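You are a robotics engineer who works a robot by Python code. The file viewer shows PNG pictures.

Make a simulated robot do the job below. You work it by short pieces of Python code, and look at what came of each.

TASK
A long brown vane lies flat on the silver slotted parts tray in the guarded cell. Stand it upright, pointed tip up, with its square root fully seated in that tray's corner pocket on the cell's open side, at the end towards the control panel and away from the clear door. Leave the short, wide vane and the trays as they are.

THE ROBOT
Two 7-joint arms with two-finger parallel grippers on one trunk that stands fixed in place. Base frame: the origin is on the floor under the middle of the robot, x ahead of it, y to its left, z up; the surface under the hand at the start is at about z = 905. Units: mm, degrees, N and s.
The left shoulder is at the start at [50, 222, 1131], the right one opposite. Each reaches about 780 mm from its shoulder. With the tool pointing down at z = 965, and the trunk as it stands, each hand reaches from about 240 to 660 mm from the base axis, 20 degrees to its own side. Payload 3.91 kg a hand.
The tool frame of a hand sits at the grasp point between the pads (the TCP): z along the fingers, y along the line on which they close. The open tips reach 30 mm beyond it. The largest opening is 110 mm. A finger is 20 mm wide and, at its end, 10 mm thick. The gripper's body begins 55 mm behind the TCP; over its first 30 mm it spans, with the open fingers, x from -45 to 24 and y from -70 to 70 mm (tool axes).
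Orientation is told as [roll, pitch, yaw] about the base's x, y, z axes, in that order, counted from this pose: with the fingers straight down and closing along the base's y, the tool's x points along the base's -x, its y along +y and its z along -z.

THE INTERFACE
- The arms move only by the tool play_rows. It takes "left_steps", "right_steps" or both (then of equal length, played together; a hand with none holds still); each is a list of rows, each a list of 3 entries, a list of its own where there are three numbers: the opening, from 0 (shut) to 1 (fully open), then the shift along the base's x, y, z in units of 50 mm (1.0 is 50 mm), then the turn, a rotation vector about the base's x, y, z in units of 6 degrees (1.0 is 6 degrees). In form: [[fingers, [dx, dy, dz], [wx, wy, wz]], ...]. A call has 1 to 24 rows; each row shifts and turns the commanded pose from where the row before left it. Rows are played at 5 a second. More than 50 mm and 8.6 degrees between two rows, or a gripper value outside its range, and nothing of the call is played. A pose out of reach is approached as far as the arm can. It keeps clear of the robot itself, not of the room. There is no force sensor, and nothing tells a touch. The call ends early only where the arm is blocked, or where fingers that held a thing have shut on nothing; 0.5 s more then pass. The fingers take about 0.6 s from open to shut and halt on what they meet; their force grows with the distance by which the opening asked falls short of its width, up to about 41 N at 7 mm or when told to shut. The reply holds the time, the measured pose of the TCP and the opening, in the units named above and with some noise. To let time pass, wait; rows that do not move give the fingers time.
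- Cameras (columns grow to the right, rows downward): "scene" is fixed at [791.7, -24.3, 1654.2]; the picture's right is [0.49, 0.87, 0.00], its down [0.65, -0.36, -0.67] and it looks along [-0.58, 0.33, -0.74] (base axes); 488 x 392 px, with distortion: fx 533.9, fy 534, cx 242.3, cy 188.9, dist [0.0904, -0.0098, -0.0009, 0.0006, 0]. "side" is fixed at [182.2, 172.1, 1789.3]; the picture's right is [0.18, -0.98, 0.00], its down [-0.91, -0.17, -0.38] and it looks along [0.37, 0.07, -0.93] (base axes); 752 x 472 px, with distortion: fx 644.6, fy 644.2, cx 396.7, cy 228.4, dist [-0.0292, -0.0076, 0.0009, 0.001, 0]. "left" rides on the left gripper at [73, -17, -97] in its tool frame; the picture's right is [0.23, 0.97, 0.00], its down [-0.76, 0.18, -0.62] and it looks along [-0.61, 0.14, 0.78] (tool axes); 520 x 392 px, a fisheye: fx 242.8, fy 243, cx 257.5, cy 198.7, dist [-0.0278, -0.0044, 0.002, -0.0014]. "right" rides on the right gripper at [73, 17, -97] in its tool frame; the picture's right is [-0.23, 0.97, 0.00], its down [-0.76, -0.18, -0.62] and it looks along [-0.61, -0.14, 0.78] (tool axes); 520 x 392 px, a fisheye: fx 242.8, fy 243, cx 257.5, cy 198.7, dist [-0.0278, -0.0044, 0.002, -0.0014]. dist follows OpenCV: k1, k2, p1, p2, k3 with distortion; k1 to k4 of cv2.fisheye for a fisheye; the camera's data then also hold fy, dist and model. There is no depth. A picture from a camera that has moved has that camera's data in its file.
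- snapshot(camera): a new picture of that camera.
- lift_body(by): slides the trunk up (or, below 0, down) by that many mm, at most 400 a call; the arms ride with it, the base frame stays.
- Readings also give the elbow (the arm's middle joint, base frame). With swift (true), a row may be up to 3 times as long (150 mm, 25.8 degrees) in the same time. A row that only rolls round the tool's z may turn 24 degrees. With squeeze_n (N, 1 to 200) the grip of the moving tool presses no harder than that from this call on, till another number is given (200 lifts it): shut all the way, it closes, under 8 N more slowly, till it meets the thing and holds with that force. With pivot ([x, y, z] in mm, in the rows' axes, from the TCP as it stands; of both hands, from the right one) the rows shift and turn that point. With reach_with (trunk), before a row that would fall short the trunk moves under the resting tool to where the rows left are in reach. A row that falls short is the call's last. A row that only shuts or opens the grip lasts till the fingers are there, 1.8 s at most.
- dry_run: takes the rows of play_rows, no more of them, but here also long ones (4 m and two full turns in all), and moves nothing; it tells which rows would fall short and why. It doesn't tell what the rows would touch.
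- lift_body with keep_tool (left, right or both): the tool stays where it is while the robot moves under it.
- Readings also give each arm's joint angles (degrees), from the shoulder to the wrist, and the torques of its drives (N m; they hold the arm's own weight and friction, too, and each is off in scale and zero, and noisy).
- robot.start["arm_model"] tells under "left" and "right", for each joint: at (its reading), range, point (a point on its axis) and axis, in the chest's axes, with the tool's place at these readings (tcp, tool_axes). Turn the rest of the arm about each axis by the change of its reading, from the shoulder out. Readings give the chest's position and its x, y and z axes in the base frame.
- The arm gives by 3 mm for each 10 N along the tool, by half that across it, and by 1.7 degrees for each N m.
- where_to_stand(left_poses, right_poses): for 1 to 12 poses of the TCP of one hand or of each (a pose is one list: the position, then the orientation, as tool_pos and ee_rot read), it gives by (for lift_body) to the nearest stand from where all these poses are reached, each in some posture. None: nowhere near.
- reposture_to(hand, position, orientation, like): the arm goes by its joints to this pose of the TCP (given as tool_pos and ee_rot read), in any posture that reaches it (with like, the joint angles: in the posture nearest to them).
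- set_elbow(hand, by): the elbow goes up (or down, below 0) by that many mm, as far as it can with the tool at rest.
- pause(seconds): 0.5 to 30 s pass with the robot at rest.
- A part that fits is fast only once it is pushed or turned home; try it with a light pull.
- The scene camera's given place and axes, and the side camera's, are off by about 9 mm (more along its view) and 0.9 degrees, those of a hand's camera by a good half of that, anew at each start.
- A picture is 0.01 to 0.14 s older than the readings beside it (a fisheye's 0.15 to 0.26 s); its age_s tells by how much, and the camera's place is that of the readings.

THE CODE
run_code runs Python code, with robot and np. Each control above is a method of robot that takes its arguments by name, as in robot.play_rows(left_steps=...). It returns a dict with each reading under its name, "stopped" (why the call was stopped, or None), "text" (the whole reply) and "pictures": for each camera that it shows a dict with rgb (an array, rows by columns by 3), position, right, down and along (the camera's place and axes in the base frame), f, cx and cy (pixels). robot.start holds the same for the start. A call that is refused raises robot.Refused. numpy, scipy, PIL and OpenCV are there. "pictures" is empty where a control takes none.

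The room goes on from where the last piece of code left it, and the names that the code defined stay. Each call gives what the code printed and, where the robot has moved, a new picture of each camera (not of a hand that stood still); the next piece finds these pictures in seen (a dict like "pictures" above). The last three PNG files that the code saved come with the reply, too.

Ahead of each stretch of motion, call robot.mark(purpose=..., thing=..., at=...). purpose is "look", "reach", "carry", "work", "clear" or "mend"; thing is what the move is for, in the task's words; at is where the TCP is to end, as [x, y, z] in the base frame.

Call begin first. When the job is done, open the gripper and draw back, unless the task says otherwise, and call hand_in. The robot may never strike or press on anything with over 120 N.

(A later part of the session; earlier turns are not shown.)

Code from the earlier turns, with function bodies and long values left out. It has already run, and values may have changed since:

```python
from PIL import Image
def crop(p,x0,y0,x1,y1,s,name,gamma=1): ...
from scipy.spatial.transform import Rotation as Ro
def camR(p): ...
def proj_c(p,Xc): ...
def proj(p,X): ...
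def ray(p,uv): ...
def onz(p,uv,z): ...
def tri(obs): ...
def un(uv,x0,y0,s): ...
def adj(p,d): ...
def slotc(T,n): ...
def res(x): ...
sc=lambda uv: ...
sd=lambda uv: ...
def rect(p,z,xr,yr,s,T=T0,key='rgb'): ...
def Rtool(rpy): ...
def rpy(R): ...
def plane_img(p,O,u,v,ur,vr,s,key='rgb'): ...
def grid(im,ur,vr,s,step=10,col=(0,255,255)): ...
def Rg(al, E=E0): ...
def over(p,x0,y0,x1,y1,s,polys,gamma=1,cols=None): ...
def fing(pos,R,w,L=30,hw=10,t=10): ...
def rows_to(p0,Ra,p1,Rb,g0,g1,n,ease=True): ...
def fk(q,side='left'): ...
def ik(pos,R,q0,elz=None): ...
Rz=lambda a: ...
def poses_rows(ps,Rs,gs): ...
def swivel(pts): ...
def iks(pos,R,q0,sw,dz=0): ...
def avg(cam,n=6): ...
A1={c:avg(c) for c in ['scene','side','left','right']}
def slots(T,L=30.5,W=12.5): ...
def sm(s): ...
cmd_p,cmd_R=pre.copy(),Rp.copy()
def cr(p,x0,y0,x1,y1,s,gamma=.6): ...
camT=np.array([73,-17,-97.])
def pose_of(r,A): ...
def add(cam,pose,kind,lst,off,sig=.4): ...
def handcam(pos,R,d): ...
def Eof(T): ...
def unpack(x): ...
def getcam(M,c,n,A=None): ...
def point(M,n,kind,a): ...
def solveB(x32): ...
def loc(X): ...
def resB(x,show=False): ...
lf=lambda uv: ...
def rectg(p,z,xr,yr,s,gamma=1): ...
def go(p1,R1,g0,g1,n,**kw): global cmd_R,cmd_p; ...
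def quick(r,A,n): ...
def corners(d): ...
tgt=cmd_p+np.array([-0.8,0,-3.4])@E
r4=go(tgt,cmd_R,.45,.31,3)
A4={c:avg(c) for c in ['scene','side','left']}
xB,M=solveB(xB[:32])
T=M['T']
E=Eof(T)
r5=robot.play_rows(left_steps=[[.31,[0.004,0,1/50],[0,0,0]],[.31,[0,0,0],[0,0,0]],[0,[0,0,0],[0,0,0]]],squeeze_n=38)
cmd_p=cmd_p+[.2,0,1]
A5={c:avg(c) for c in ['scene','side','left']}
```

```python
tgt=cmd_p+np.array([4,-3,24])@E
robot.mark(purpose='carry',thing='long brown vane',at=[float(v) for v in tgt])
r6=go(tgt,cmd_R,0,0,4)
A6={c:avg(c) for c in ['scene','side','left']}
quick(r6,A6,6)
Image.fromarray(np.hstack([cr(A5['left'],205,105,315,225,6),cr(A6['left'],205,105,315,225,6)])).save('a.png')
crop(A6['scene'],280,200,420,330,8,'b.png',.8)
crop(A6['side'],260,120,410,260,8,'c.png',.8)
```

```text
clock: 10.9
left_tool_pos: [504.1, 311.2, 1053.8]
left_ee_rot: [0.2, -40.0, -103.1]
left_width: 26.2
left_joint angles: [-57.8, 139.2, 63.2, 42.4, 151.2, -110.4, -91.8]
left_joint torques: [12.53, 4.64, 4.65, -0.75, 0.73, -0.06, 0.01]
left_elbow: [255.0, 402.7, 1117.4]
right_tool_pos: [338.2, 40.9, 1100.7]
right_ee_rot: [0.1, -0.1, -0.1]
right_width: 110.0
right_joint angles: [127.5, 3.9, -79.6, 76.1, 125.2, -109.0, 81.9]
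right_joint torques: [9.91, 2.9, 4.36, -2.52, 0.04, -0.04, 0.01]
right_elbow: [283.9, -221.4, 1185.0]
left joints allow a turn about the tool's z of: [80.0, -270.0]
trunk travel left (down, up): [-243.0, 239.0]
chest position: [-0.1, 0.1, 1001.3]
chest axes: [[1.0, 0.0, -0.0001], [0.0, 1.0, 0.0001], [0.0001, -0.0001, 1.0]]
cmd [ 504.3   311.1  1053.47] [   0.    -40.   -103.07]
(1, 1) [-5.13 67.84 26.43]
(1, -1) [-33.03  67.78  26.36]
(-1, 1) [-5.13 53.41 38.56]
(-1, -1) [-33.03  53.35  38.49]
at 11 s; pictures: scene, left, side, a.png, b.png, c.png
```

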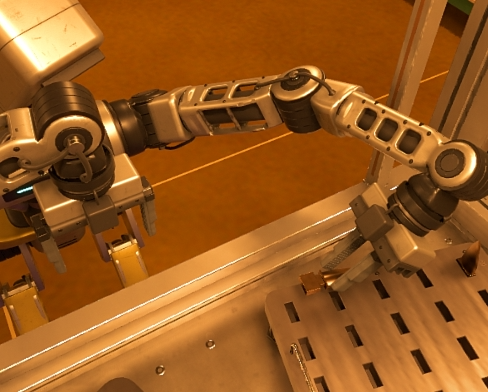

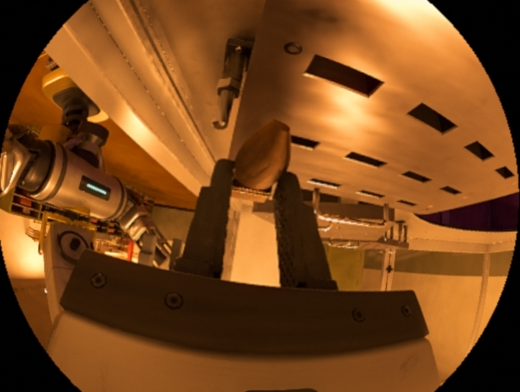

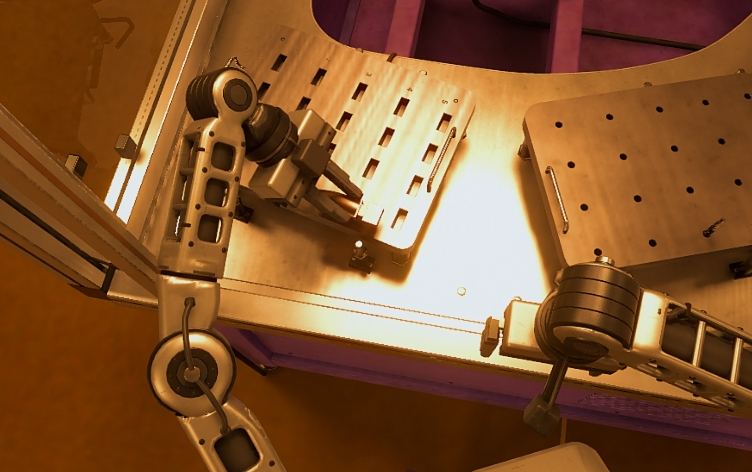

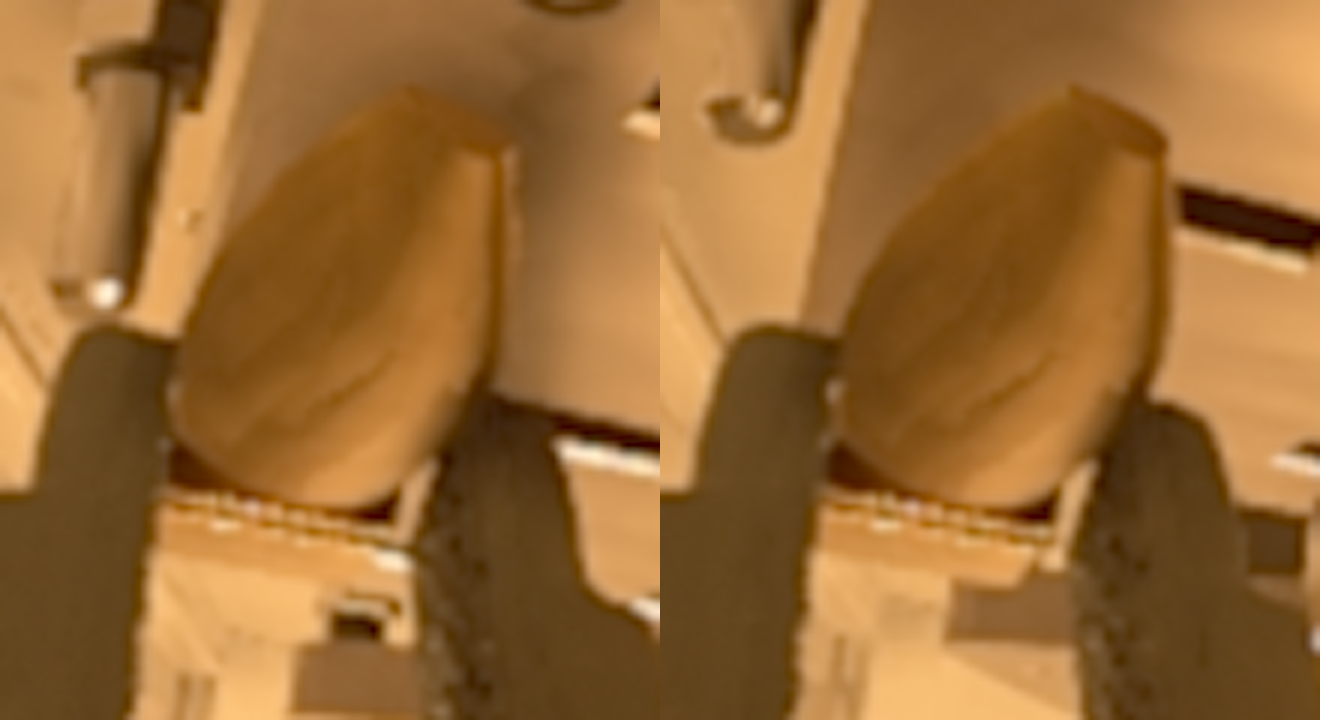

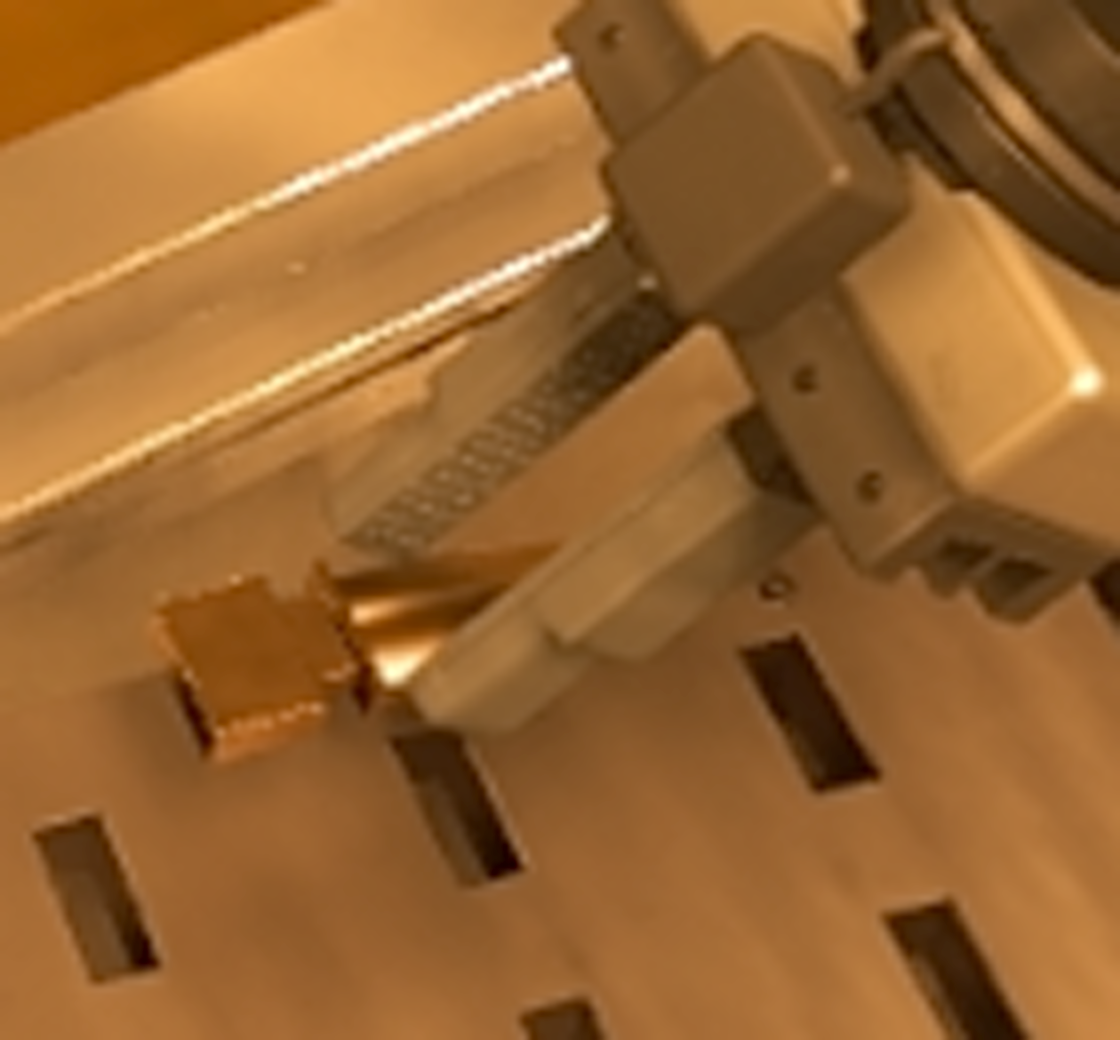

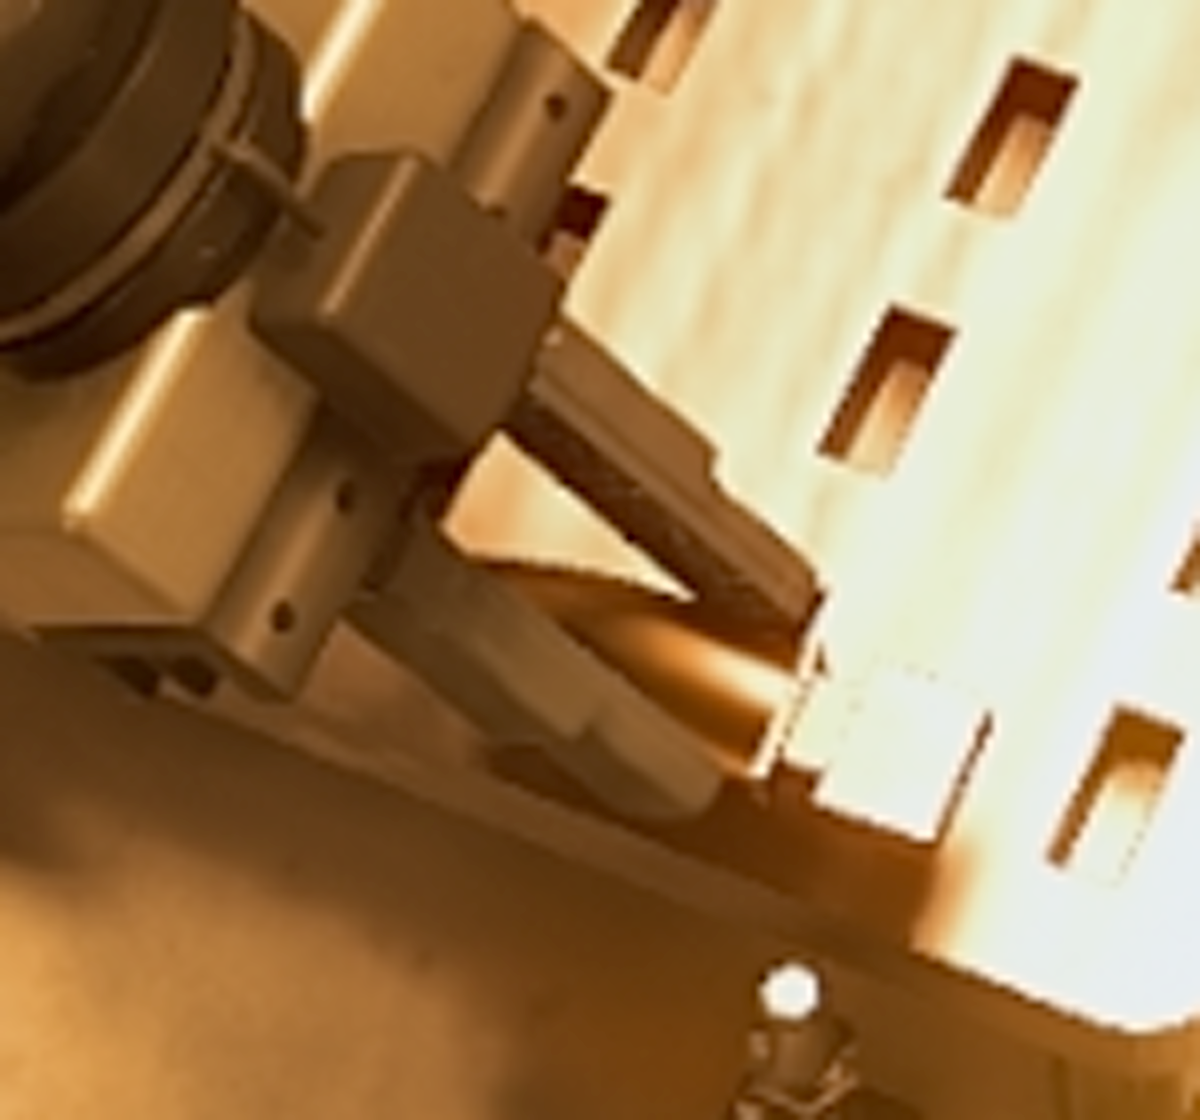

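```python
add('left',5,'slot',corners(dict(D3=[(720,142),(640,227),(982,335),(1078,272)],C3=[(1258,357),(1165,400),(1340,476),(1427,449)])),(180,80,5),.6)
add('scene',5,'screw',[((-1,-2),(594,20)),((-1,1),(785,354)),((-1,2),(846,461))],(280,210,8),.25)
add('side',5,'screw',[((-1,2),(535,198)),((-1,-1),(329,583)),((-1,-2),(266,697))],(260,120,8),.25)
add('scene',6,'screw',[((-1,-2),(611,37)),((-1,1),(807,379)),((-1,2),(870,486))],(280,200,8),.25)
add('side',6,'screw',[((-1,2),(557,104)),((-1,-1),(347,497)),((-1,-2),(283,616))],(260,120,8),.25)
import io,contextlib
with contextlib.redirect_stdout(io.StringIO()): xB,M=solveB(xB[:32])
T=M['T'];E=Eof(T);print(xB[:14])
def ony(c,uv,y):
    v=ray(c,uv)@E.T;o=loc(c['position']);return o+v*((y-o[1])/v[:,1])[:,None]
t4=ony(getcam(M,'left',4),un([(510,202),(592,250)],180,80,5),128.3)
t3=ony(getcam(M,'left',3),un([(585,238),(685,297)],180,70,6),128.3)
t5=ony(getcam(M,'left',5),un([(412,85),(507,143)],205,105,6),128.3)
print('tips',t3,t4,t5,t3.mean(0),t4.mean(0),t5.mean(0))
cs=getcam(M,'scene',0);cd=getcam(M,'side',0);cl=getcam(M,'left',2)
for n,u1,u2,u3 in [('root end near top',(250,265),(770,635),(88,650)),('root end far top',(318,415),(848,470),(280,697)),('root sh near top',(380,232),(635,582),(103,582)),('root sh far top',(448,382),(715,410),(305,622))]:
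    X,e=tri([(cs,sc(u1)),(cd,sd(u2)),(cl,lf(u3))]);print(n,loc(X))
p5,R5=M['P'][5];p6,R6=M['P'][6]
for u1,u2 in [((160,607),(932,838)),((222,728),(990,705)),((260,577),(818,797)),((325,708),(880,660))]:
    X,e=tri([(cs,un(u1,280,200,8)),(cd,un(u2,260,120,8))]);print(loc(p5+R5@R6.T@(X-p6)),e)
print('plat top edge 4',ony(getcam(M,'left',4),un([(262,527),(460,563)],180,80,5),55))
print('root sh edge 4',ony(getcam(M,'left',4),un([(260,546),(450,577)],180,80,5),43.4))
print('root sh edge 5',ony(getcam(M,'left',5),un([(165,512),(385,551)],205,105,6),43.4))
print('root end edge 5',ony(getcam(M,'left',5),un([(160,551),(370,585)],205,105,6),24))
print('tool axes in tray',E@R5)
```

```text
[505.45 229.17 999.73 -13.09  54.1   65.98  30.98  12.58   9.41  29.23  23.28  25.26  45.93 -64.28]
tips [[-26.69 128.3    2.66]
 [-20.26 128.3    5.06]] [[-26.28 128.3    2.65]
 [-20.05 128.3    4.86]] [[-30.06 128.3    3.29]
 [-24.03 128.3    5.63]] [-23.47 128.3    3.86] [-23.16 128.3    3.75] [-27.05 128.3    4.46]
root end near top [-36.52  23.98  10.29]
root end far top [-10.57  24.    11.36]
root sh near top [-36.5   43.3   10.43]
root sh far top [-10.87  43.49  10.63]
[-36.6   23.12  11.17] [array([-0.3,  0.1]), array([-0.3, -0.2])]
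[-11.78  24.15  11.12] [array([-0.6,  0.2]), array([-0.5, -0.4])]
[-37.39  42.12  11.32] [array([ 0., -0.]), array([0., 0.])]
[-11.17  43.11  10.05] [array([-0.1,  0. ]), array([-0.1, -0. ])]
plat top edge 4 [[-36.    55.     9.87]
 [-10.79  55.     9.71]]
root sh edge 4 [[-35.35  43.4    9.45]
 [ -9.41  43.4    8.86]]
root sh edge 5 [[-35.96  43.4   11.03]
 [-10.8   43.4   10.76]]
root end edge 5 [[-34.93  24.    11.43]
 [ -8.18  24.    10.83]]
tool axes in tray [[ 0.    1.   -0.  ]
 [ 0.76 -0.   -0.64]
 [-0.64 -0.   -0.76]]
at 11 s; pictures: none, as the robot has not moved
```

```python
e1,e2,ez=E
ya=np.radians(2.1)
Vw=E.T@np.array([[np.cos(ya),np.sin(ya),0],[-np.sin(ya),np.cos(ya),0],[0,0,1]]).T  # columns: width, axis, normal
Ow=T[:3]+np.array([-23.1,23.8,5.5])@E
Vt=R5.T@Vw;Ot=R5.T@(Ow-p5)
Vg=np.array([-e1,ez,e2]).T
def hand_for(rootloc):
    R=Vg@Vt.T;return T[:3]+np.array(rootloc)@E-R@Ot,R
pH,RH=hand_for([0,0,9]);print(pH,rpy(RH))
G=np.array([6.5,0,25.8])
box=np.array([[x,y,z] for x in(-13.2,13.2) for y in (0,19.5) for z in(-5,5)]+[[0,105,0]])
g0=cmd_p+cmd_R@G;g1=pH+RH@G
rest=Ro.from_matrix(RH@Rz(180)@cmd_R.T).as_rotvec()
N=24;w=np.ones(N);w[[0,-1]]=.4;w[[1,-2]]=.8;ss=np.r_[0,np.cumsum(w)/w.sum()]
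ps=[];Rs=[]
for s in ss:
    R=Ro.from_rotvec(rest*s).as_matrix()@cmd_R@Rz(-180*s)
    g=g0+(g1-g0)*(1-(1-s)**1.5);g[2]=g0[2]+(g1[2]-g0[2])*(1-(1-s)**2.2)+4*np.sin(np.pi*s**1.8)
    ps.append(g-R@G);Rs.append(R)
for p_,R_ in zip(ps[::2],Rs[::2]): print(p_.round(),loc(p_+(Ot+box@Vt.T)@R_.T)[:,2].min().round(1),(p_+R_@[80,-19,-107]).round())
rowsC=poses_rows(ps,Rs,[0]*(N+1));print(max(np.linalg.norm(r[2])*6 for r in rowsC))
print(robot.dry_run(left_steps=rowsC)['text'])
print(robot.dry_run(left_steps=poses_rows(ps[::2]+[pH-[0,0,32]],Rs[::2]+[RH],[0]*14))['text'])
```

```text
[ 510.52  252.64 1068.24] [-3.43 49.79 74.4 ]
[ 504.  311. 1053.] 24.5 [ 515.  442. 1084.]
[ 506.  306. 1056.] 26.3 [ 503.  437. 1089.]
[ 508.  297. 1061.] 27.6 [ 484.  424. 1099.]
[ 510.  289. 1065.] 27.2 [ 468.  409. 1112.]
[ 512.  282. 1068.] 25.5 [ 456.  390. 1127.]
[ 513.  276. 1070.] 22.8 [ 450.  370. 1143.]
[ 514.  271. 1072.] 19.7 [ 449.  350. 1160.]
[ 515.  266. 1073.] 16.5 [ 454.  330. 1175.]
[ 515.  262. 1074.] 13.5 [ 464.  312. 1188.]
[ 514.  258. 1073.] 11.1 [ 479.  297. 1198.]
[ 513.  255. 1072.] 9.4 [ 498.  286. 1202.]
[ 512.  253. 1070.] 8.7 [ 518.  280. 1202.]
[ 511.  253. 1068.] 9.0 [ 531.  279. 1199.]
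7.9810226019546
every row is in reach
every row is in reach
at 11 s; pictures: scene, side
```

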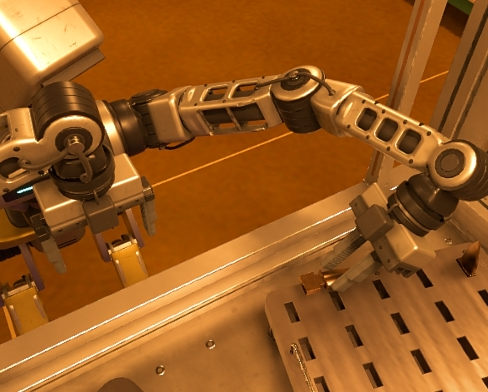

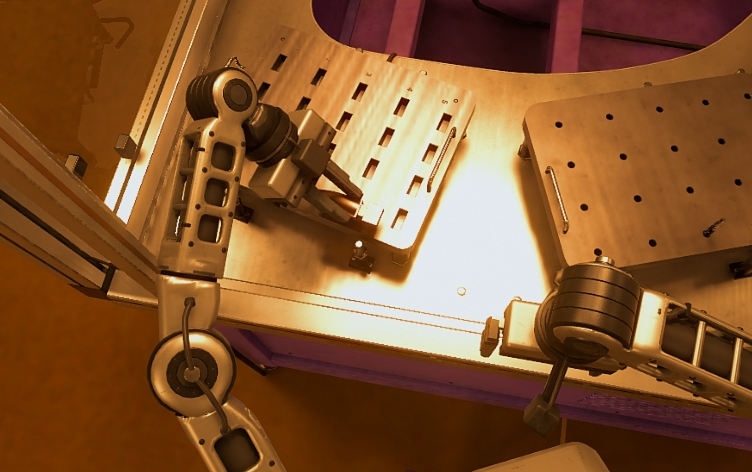

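```python
robot.mark(purpose='carry',thing='long brown vane',at=[float(v) for v in pH])
r7=robot.play_rows(left_steps=rowsC);cmd_p,cmd_R=pH.copy(),RH.copy();print(r7['text'],r7['stopped'],cmd_p,rpy(cmd_R))
A7={c:avg(c) for c in ['scene','side','left','right']}
quick(r7,A7,7)
def vane_lines(p_,R_,hw=13.2,ht=5):
    L=[[[-hw,y,-ht],[hw,y,-ht],[hw,y,ht],[-hw,y,ht],[-hw,y,-ht]] for y in (0,19.5)]+[[[x,0,z],[x,19.5,z]] for x in(-hw,hw) for z in(-ht,ht)]+[[[0,104.5,-1]]]
    return [p_+(Ot+np.array(l)@Vt.T)@R_.T for l in L]
def show(n,A):
    V=vane_lines(*M['P'][n]);SL=slots(T,30.9,12.4)[10:];cols=[(0,255,255)]*len(SL)+[(0,255,0)]*len(V)
    Image.fromarray(over(getcam(M,'left',n,A),110,90,340,270,6,SL+V,.6,cols)).save('a.png')
    c=getcam(M,'scene',n,A);Image.fromarray(np.hstack([over(c,270,245,330,335,11,SL+V,.8,cols),over(c,270,245,330,335,11,[],.8)])).save('b.png')
    c=getcam(M,'side',n,A);Image.fromarray(np.hstack([over(c,365,160,425,245,11,SL+V,1,cols),over(c,365,160,425,245,11,[],1)])).save('c.png')
show(7,A7)
```

```text
clock: 16.2
left_tool_pos: [510.8, 252.6, 1067.4]
left_ee_rot: [-3.2, 49.5, 74.7]
left_width: 26.1
left_joint angles: [-58.3, 140.1, 64.1, 47.9, 161.7, -103.1, 93.0]
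left_joint torques: [13.42, 3.75, 5.04, -0.93, 0.88, 0.13, 0.01]
left_elbow: [259.5, 399.4, 1118.9]
right_tool_pos: [338.5, 40.9, 1100.5]
right_ee_rot: [0.1, -0.1, -0.1]
right_width: 110.0
right_joint angles: [127.5, 3.9, -79.6, 76.0, 125.2, -109.0, 81.8]
right_joint torques: [10.09, 2.68, 4.33, -2.42, 0.06, -0.07, -0.03]
right_elbow: [283.9, -221.4, 1185.0]
left joints allow a turn about the tool's z of: [270.0, -80.0]
trunk travel left (down, up): [-243.0, 239.0]
chest position: [0.0, 0.1, 1001.1]
chest axes: [[1.0, 0.0, -0.0001], [0.0, 1.0, 0.0], [0.0001, 0.0, 1.0]] None [ 510.52  252.64 1068.24] [-3.43 49.79 74.4 ]
(1, 1) [-14.02  -4.54  55.73]
(1, -1) [13.76 -4.49 56.73]
(-1, 1) [-13.53   7.64  41.4 ]
(-1, -1) [14.26  7.69 42.41]
at 16 s; pictures: scene, left, side, a.png, b.png, c.png
```

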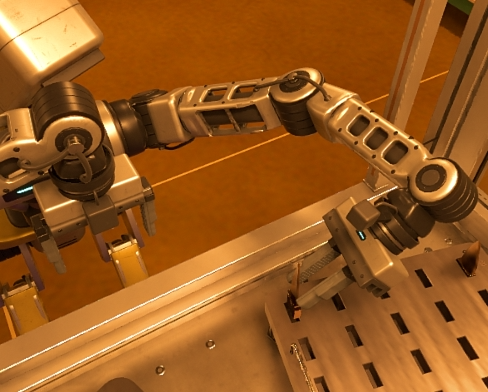

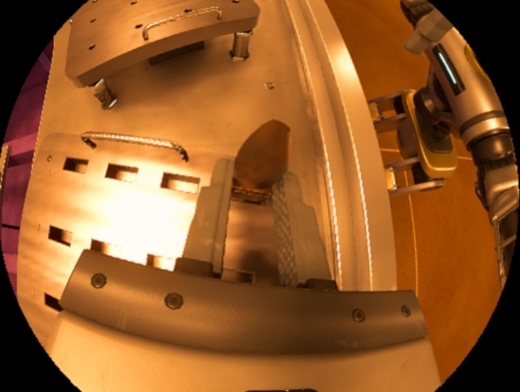

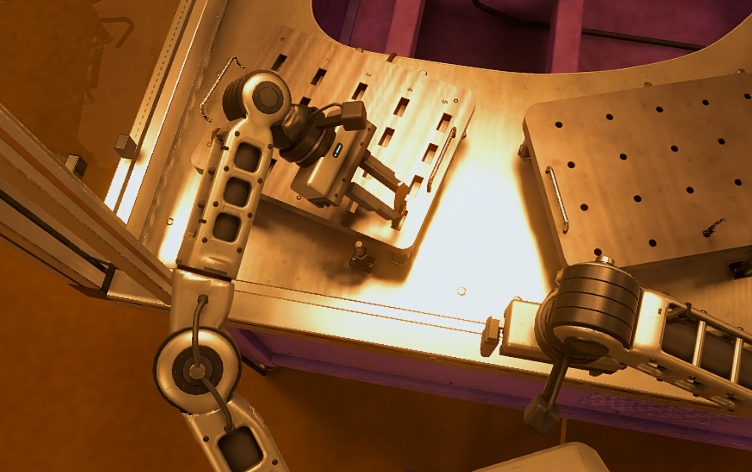

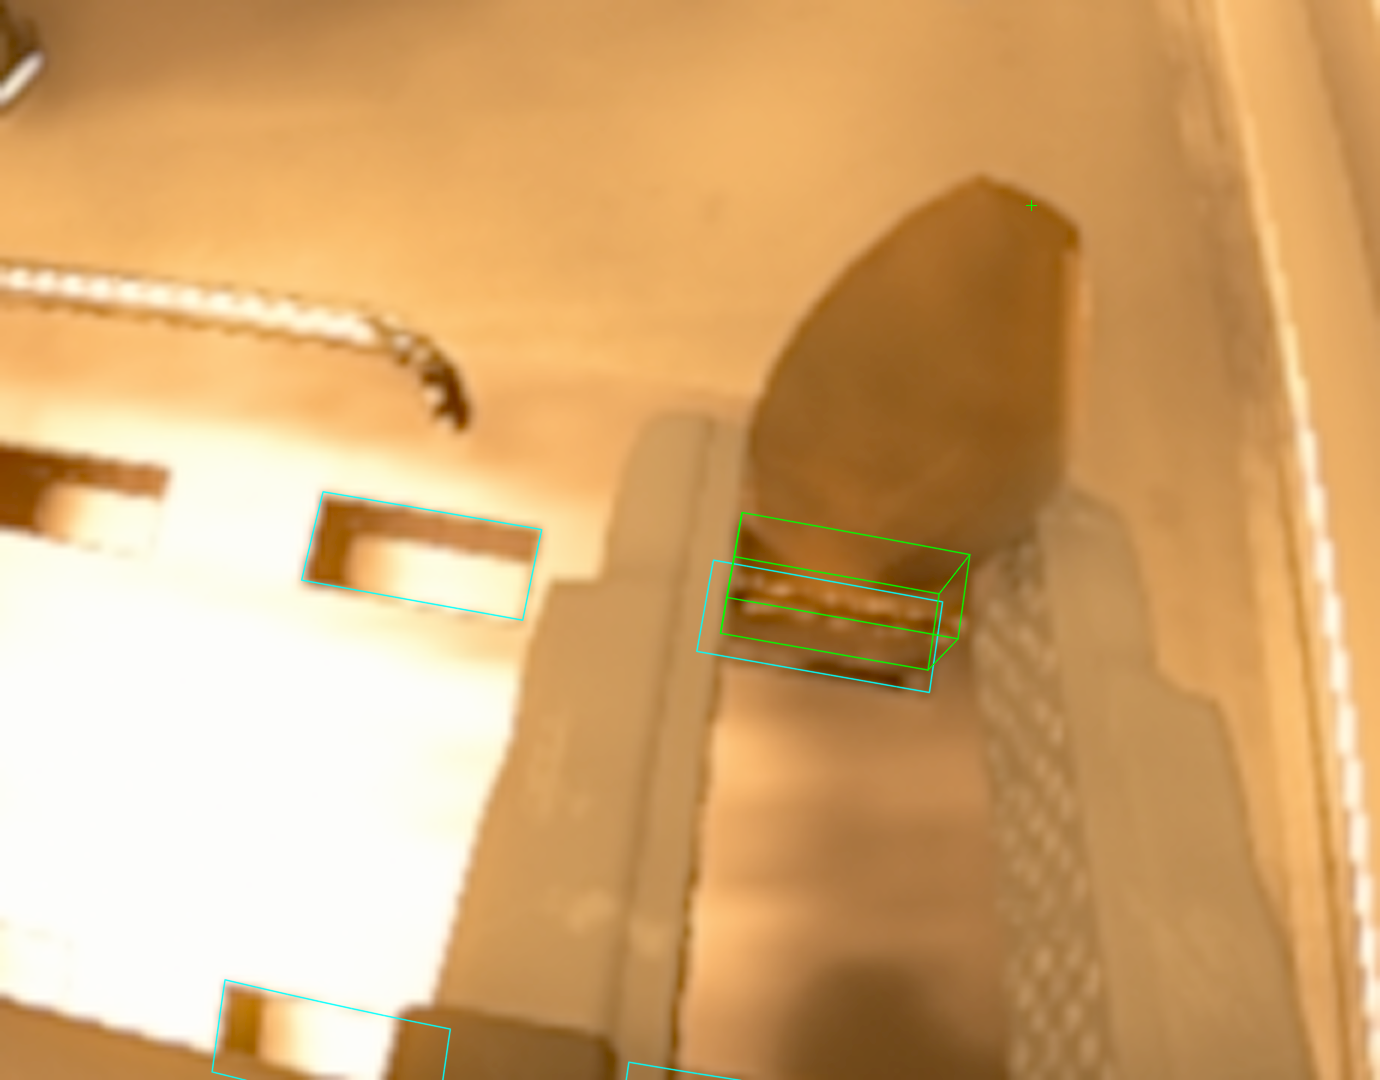

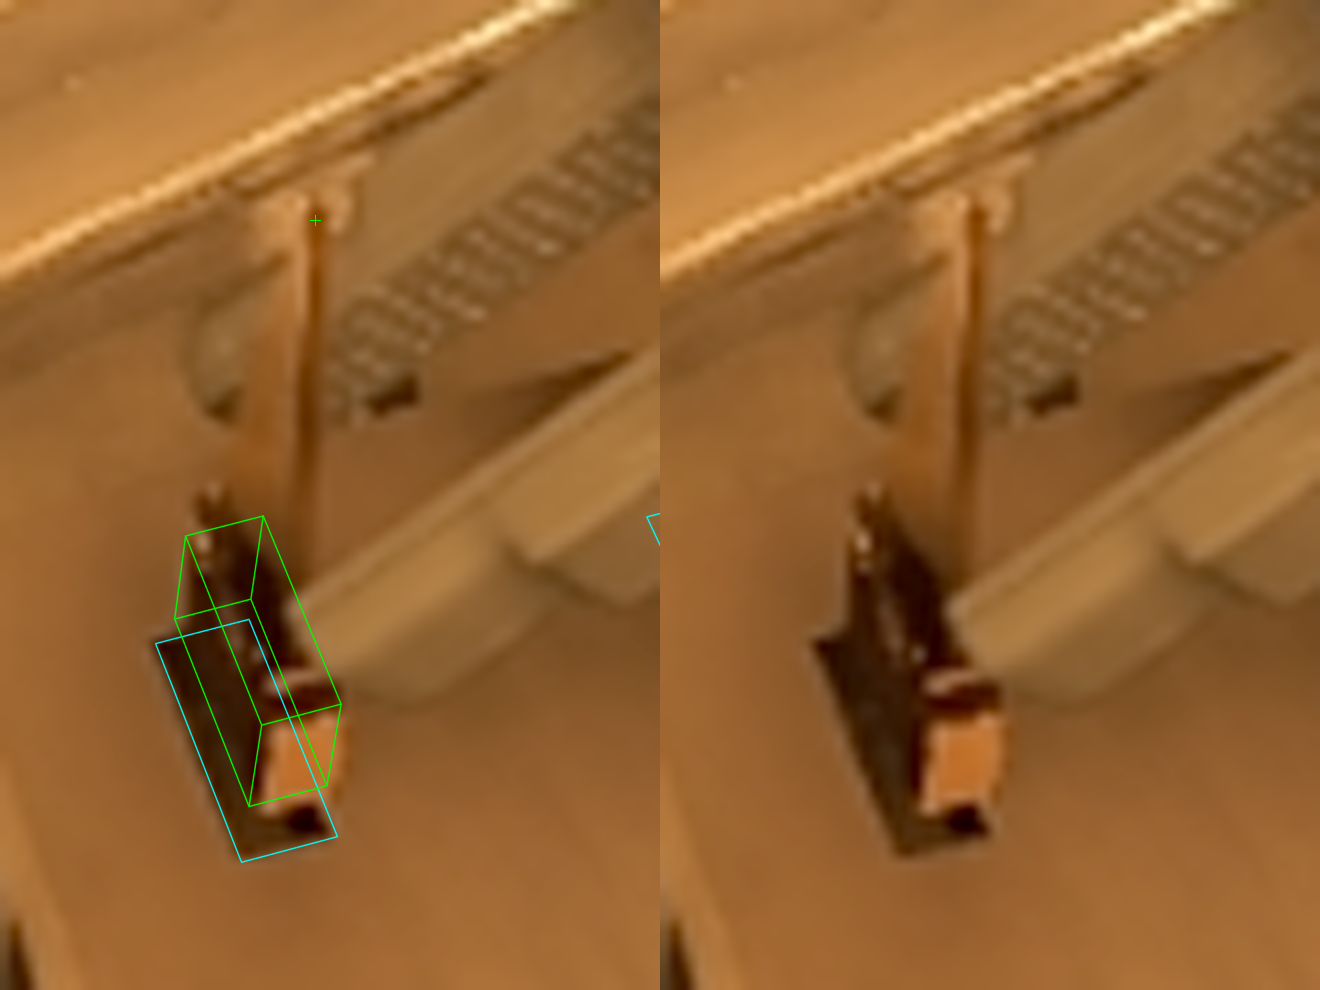

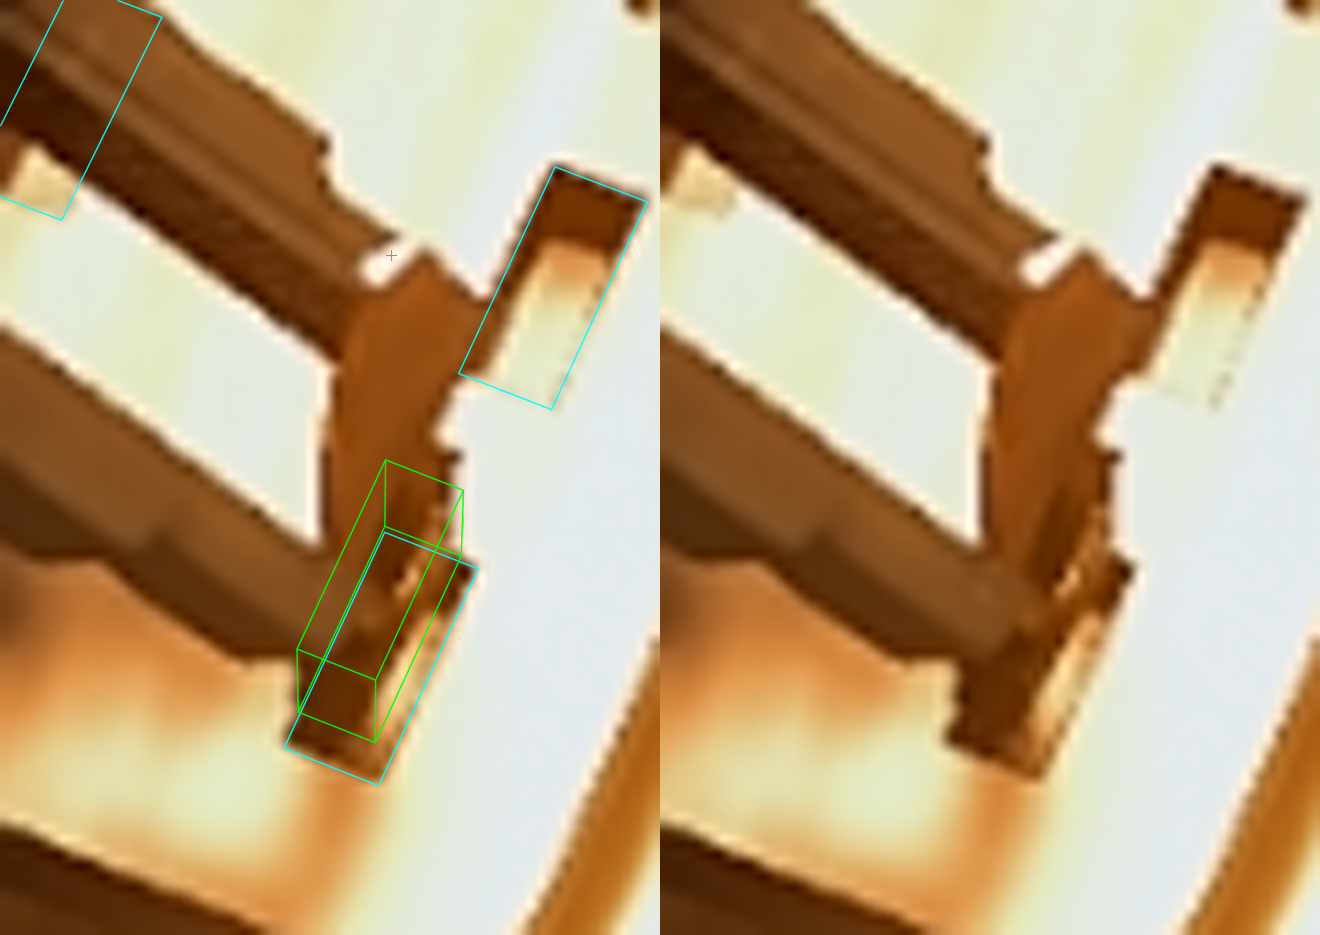

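```python
p7,R7=M['P'][7];print('model root',loc(p7+R7@Ot),'axes',E@R7@Vt)
cs=getcam(M,'scene',7,A7);cd=getcam(M,'side',7,A7);cl=getcam(M,'left',7,A7)
z0=loc(p7+R7@Ot)[2]
print('scene bottom',loc(onz(cs,un([(258,815),(333,793)],270,245,11),T[2]+z0)),'top',loc(onz(cs,un([(265,730),(343,712)],270,245,11),T[2]+z0+19.5)))
print('scene slot',loc(onz(cs,un([(150,642),(238,861),(333,837)],270,245,11),T[2])))
print('tip',loc(tri([(cs,un((308,215),270,245,11)),(cd,un((390,260),365,160,11)),(cl,un((1030,205),110,90,6))])[0]))
Image.fromarray(cr(A7['left'],150,150,290,220,10,.8)).save('a.png')
Image.fromarray(cr(A7['right'],400,170,500,260,10,.8)).save('b.png')
Image.fromarray(np.hstack([cr(A1['side'],195,115,255,175,10,.7),cr(A1['scene'],440,230,488,290,10,.7)])).save('c.png')
```

```text
model root [-0.37  0.04  8.4 ] axes [[-1.  0. -0.]
 [-0. -0.  1.]
 [ 0.  1.  0.]]
scene bottom [[14.27 -4.29  8.4 ]
 [14.01  5.43  8.4 ]] top [[13.68 -4.86 27.9 ]
 [13.99  4.84 27.9 ]]
scene slot [[-15.77  -6.76   0.  ]
 [ 15.24  -6.52   0.  ]
 [ 15.41   5.69   0.  ]]
tip [ -0.54  -1.55 112.75]
at 16 s; pictures: a.png, b.png, c.png
```

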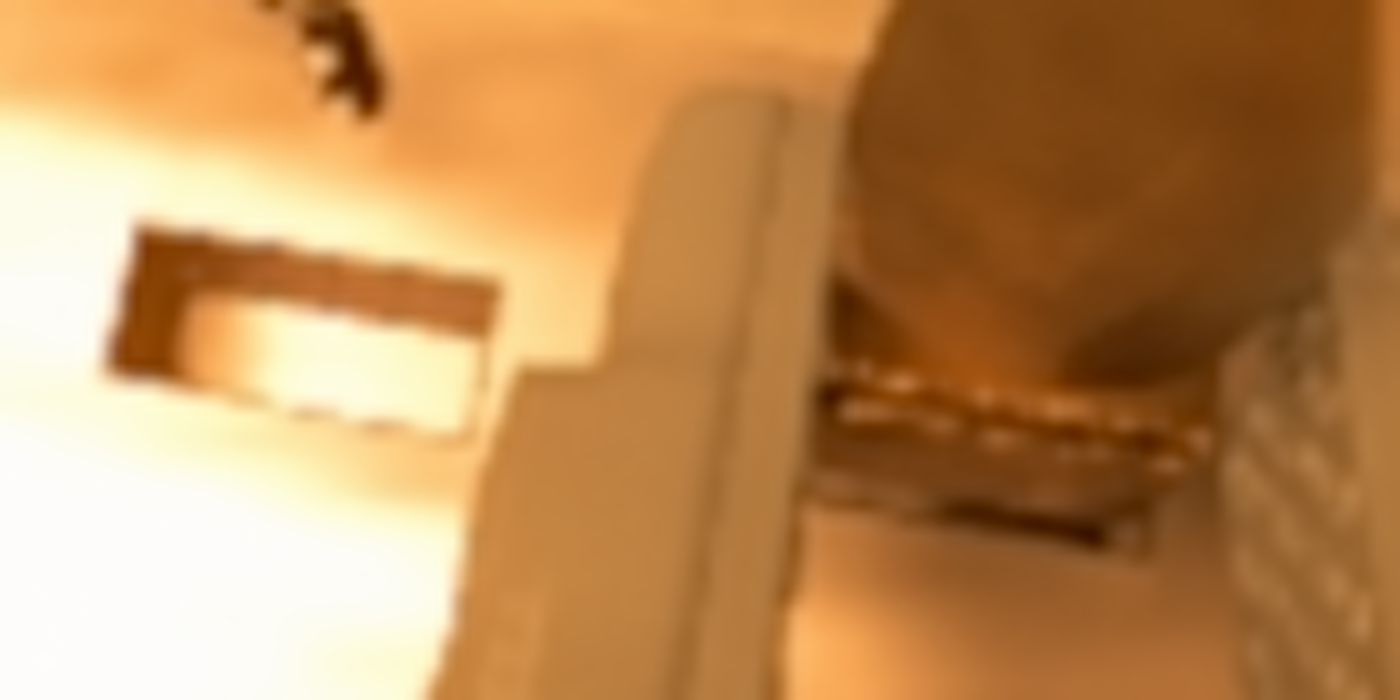

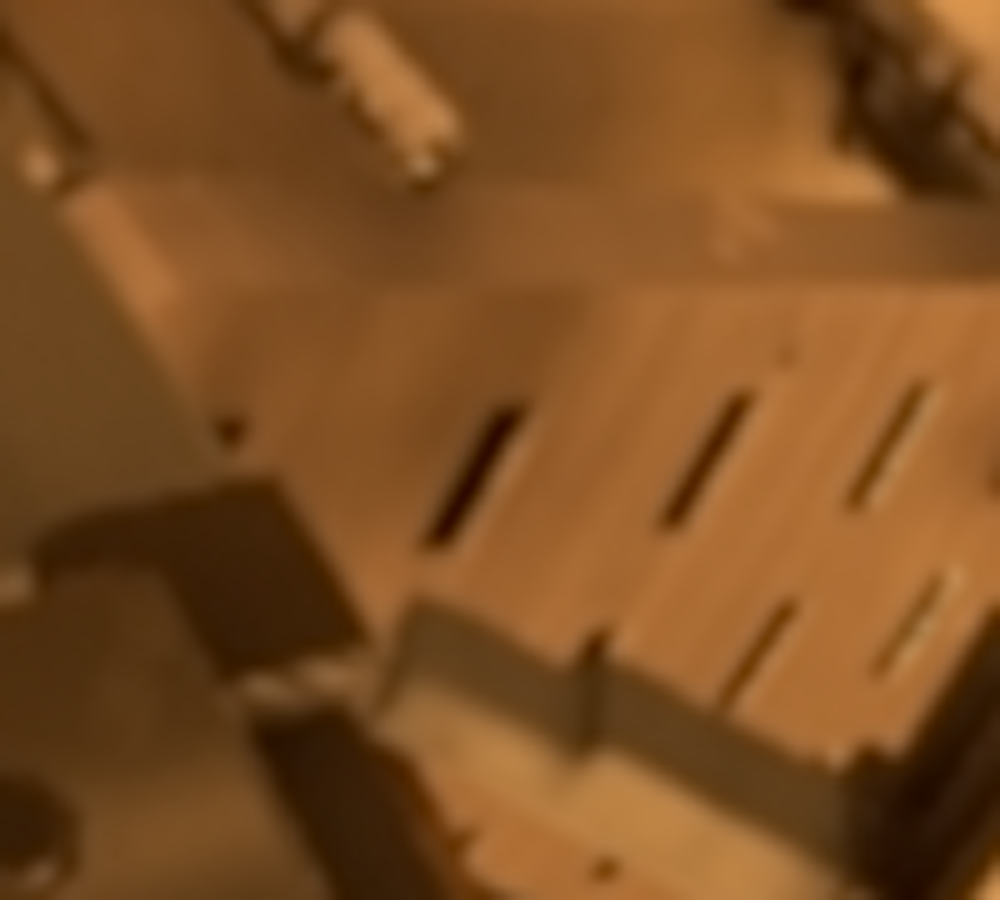

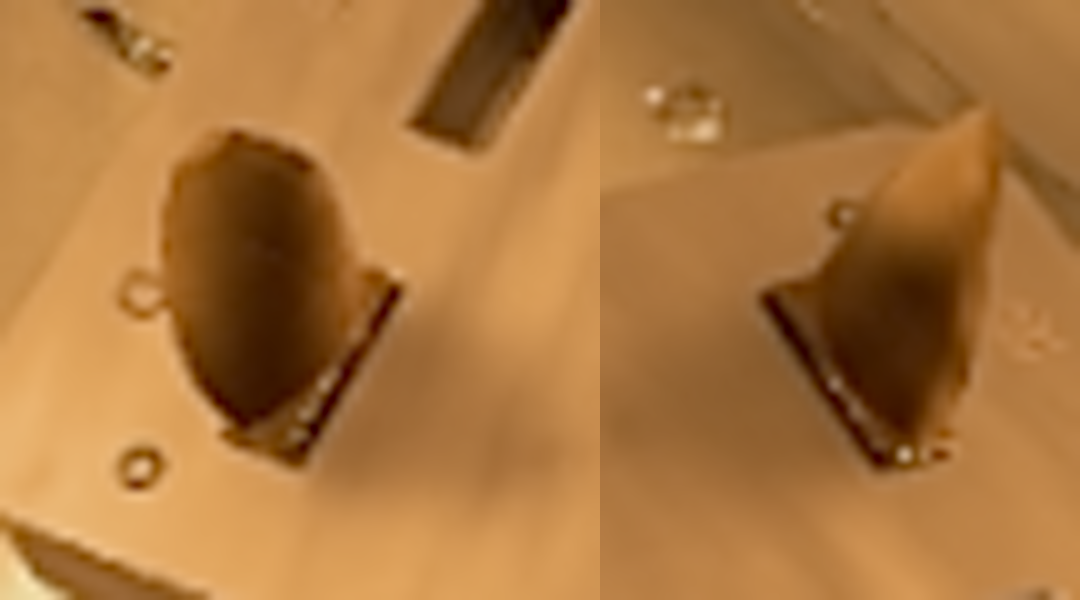

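```python
tgt=cmd_p+np.array([-0.4,-0.8,-12])@E
robot.mark(purpose='carry',thing='long brown vane',at=[float(v) for v in tgt])
dl=np.array([[-.2,-.4,-2],[-.2,-.4,-3],[0,0,-2.5],[0,0,-2],[0,0,-1.5],[0,0,-1]])@E
r8=robot.play_rows(left_steps=[[0,list(map(float,d/50)),[0,0,0]] for d in dl]);cmd_p=tgt;print(r8['text'],cmd_p)
A8={c:avg(c) for c in ['scene','side','left']}
quick(r8,A8,8);p8,R8=M['P'][8];print('model root',loc(p8+R8@Ot));show(8,A8)
```

```text
clock: 17.9
left_tool_pos: [510.8, 252.1, 1055.9]
left_ee_rot: [-3.3, 49.6, 74.4]
left_width: 26.1
left_joint angles: [-58.9, 138.8, 63.8, 50.5, 161.4, -101.1, 92.3]
left_joint torques: [13.27, 3.68, 5.25, -0.52, 0.89, 0.21, 0.06]
left_elbow: [256.2, 404.9, 1116.6]
right_tool_pos: [338.4, 40.9, 1100.5]
right_ee_rot: [0.1, -0.1, -0.1]
right_width: 110.0
right_joint angles: [127.5, 3.9, -79.6, 76.0, 125.2, -109.0, 81.8]
right_joint torques: [9.83, 2.97, 4.47, -2.61, 0.05, -0.05, -0.03]
right_elbow: [283.9, -221.4, 1185.0]
left joints allow a turn about the tool's z of: [270.0, -80.0]
trunk travel left (down, up): [-243.0, 239.0]
chest position: [0.0, 0.1, 1001.1]
chest axes: [[1.0, 0.0, -0.0001], [0.0, 1.0, 0.0], [0.0001, 0.0, 1.0]] [ 509.95  251.95 1056.24]
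(1, 1) [-13.39  -5.35  43.25]
(1, -1) [14.39 -5.34 44.28]
(-1, 1) [-12.87   6.82  28.92]
(-1, -1) [14.91  6.83 29.94]
model root [ 0.29 -0.83 -4.08]
at 18 s; pictures: scene, left, side, a.png, b.png, c.png
```

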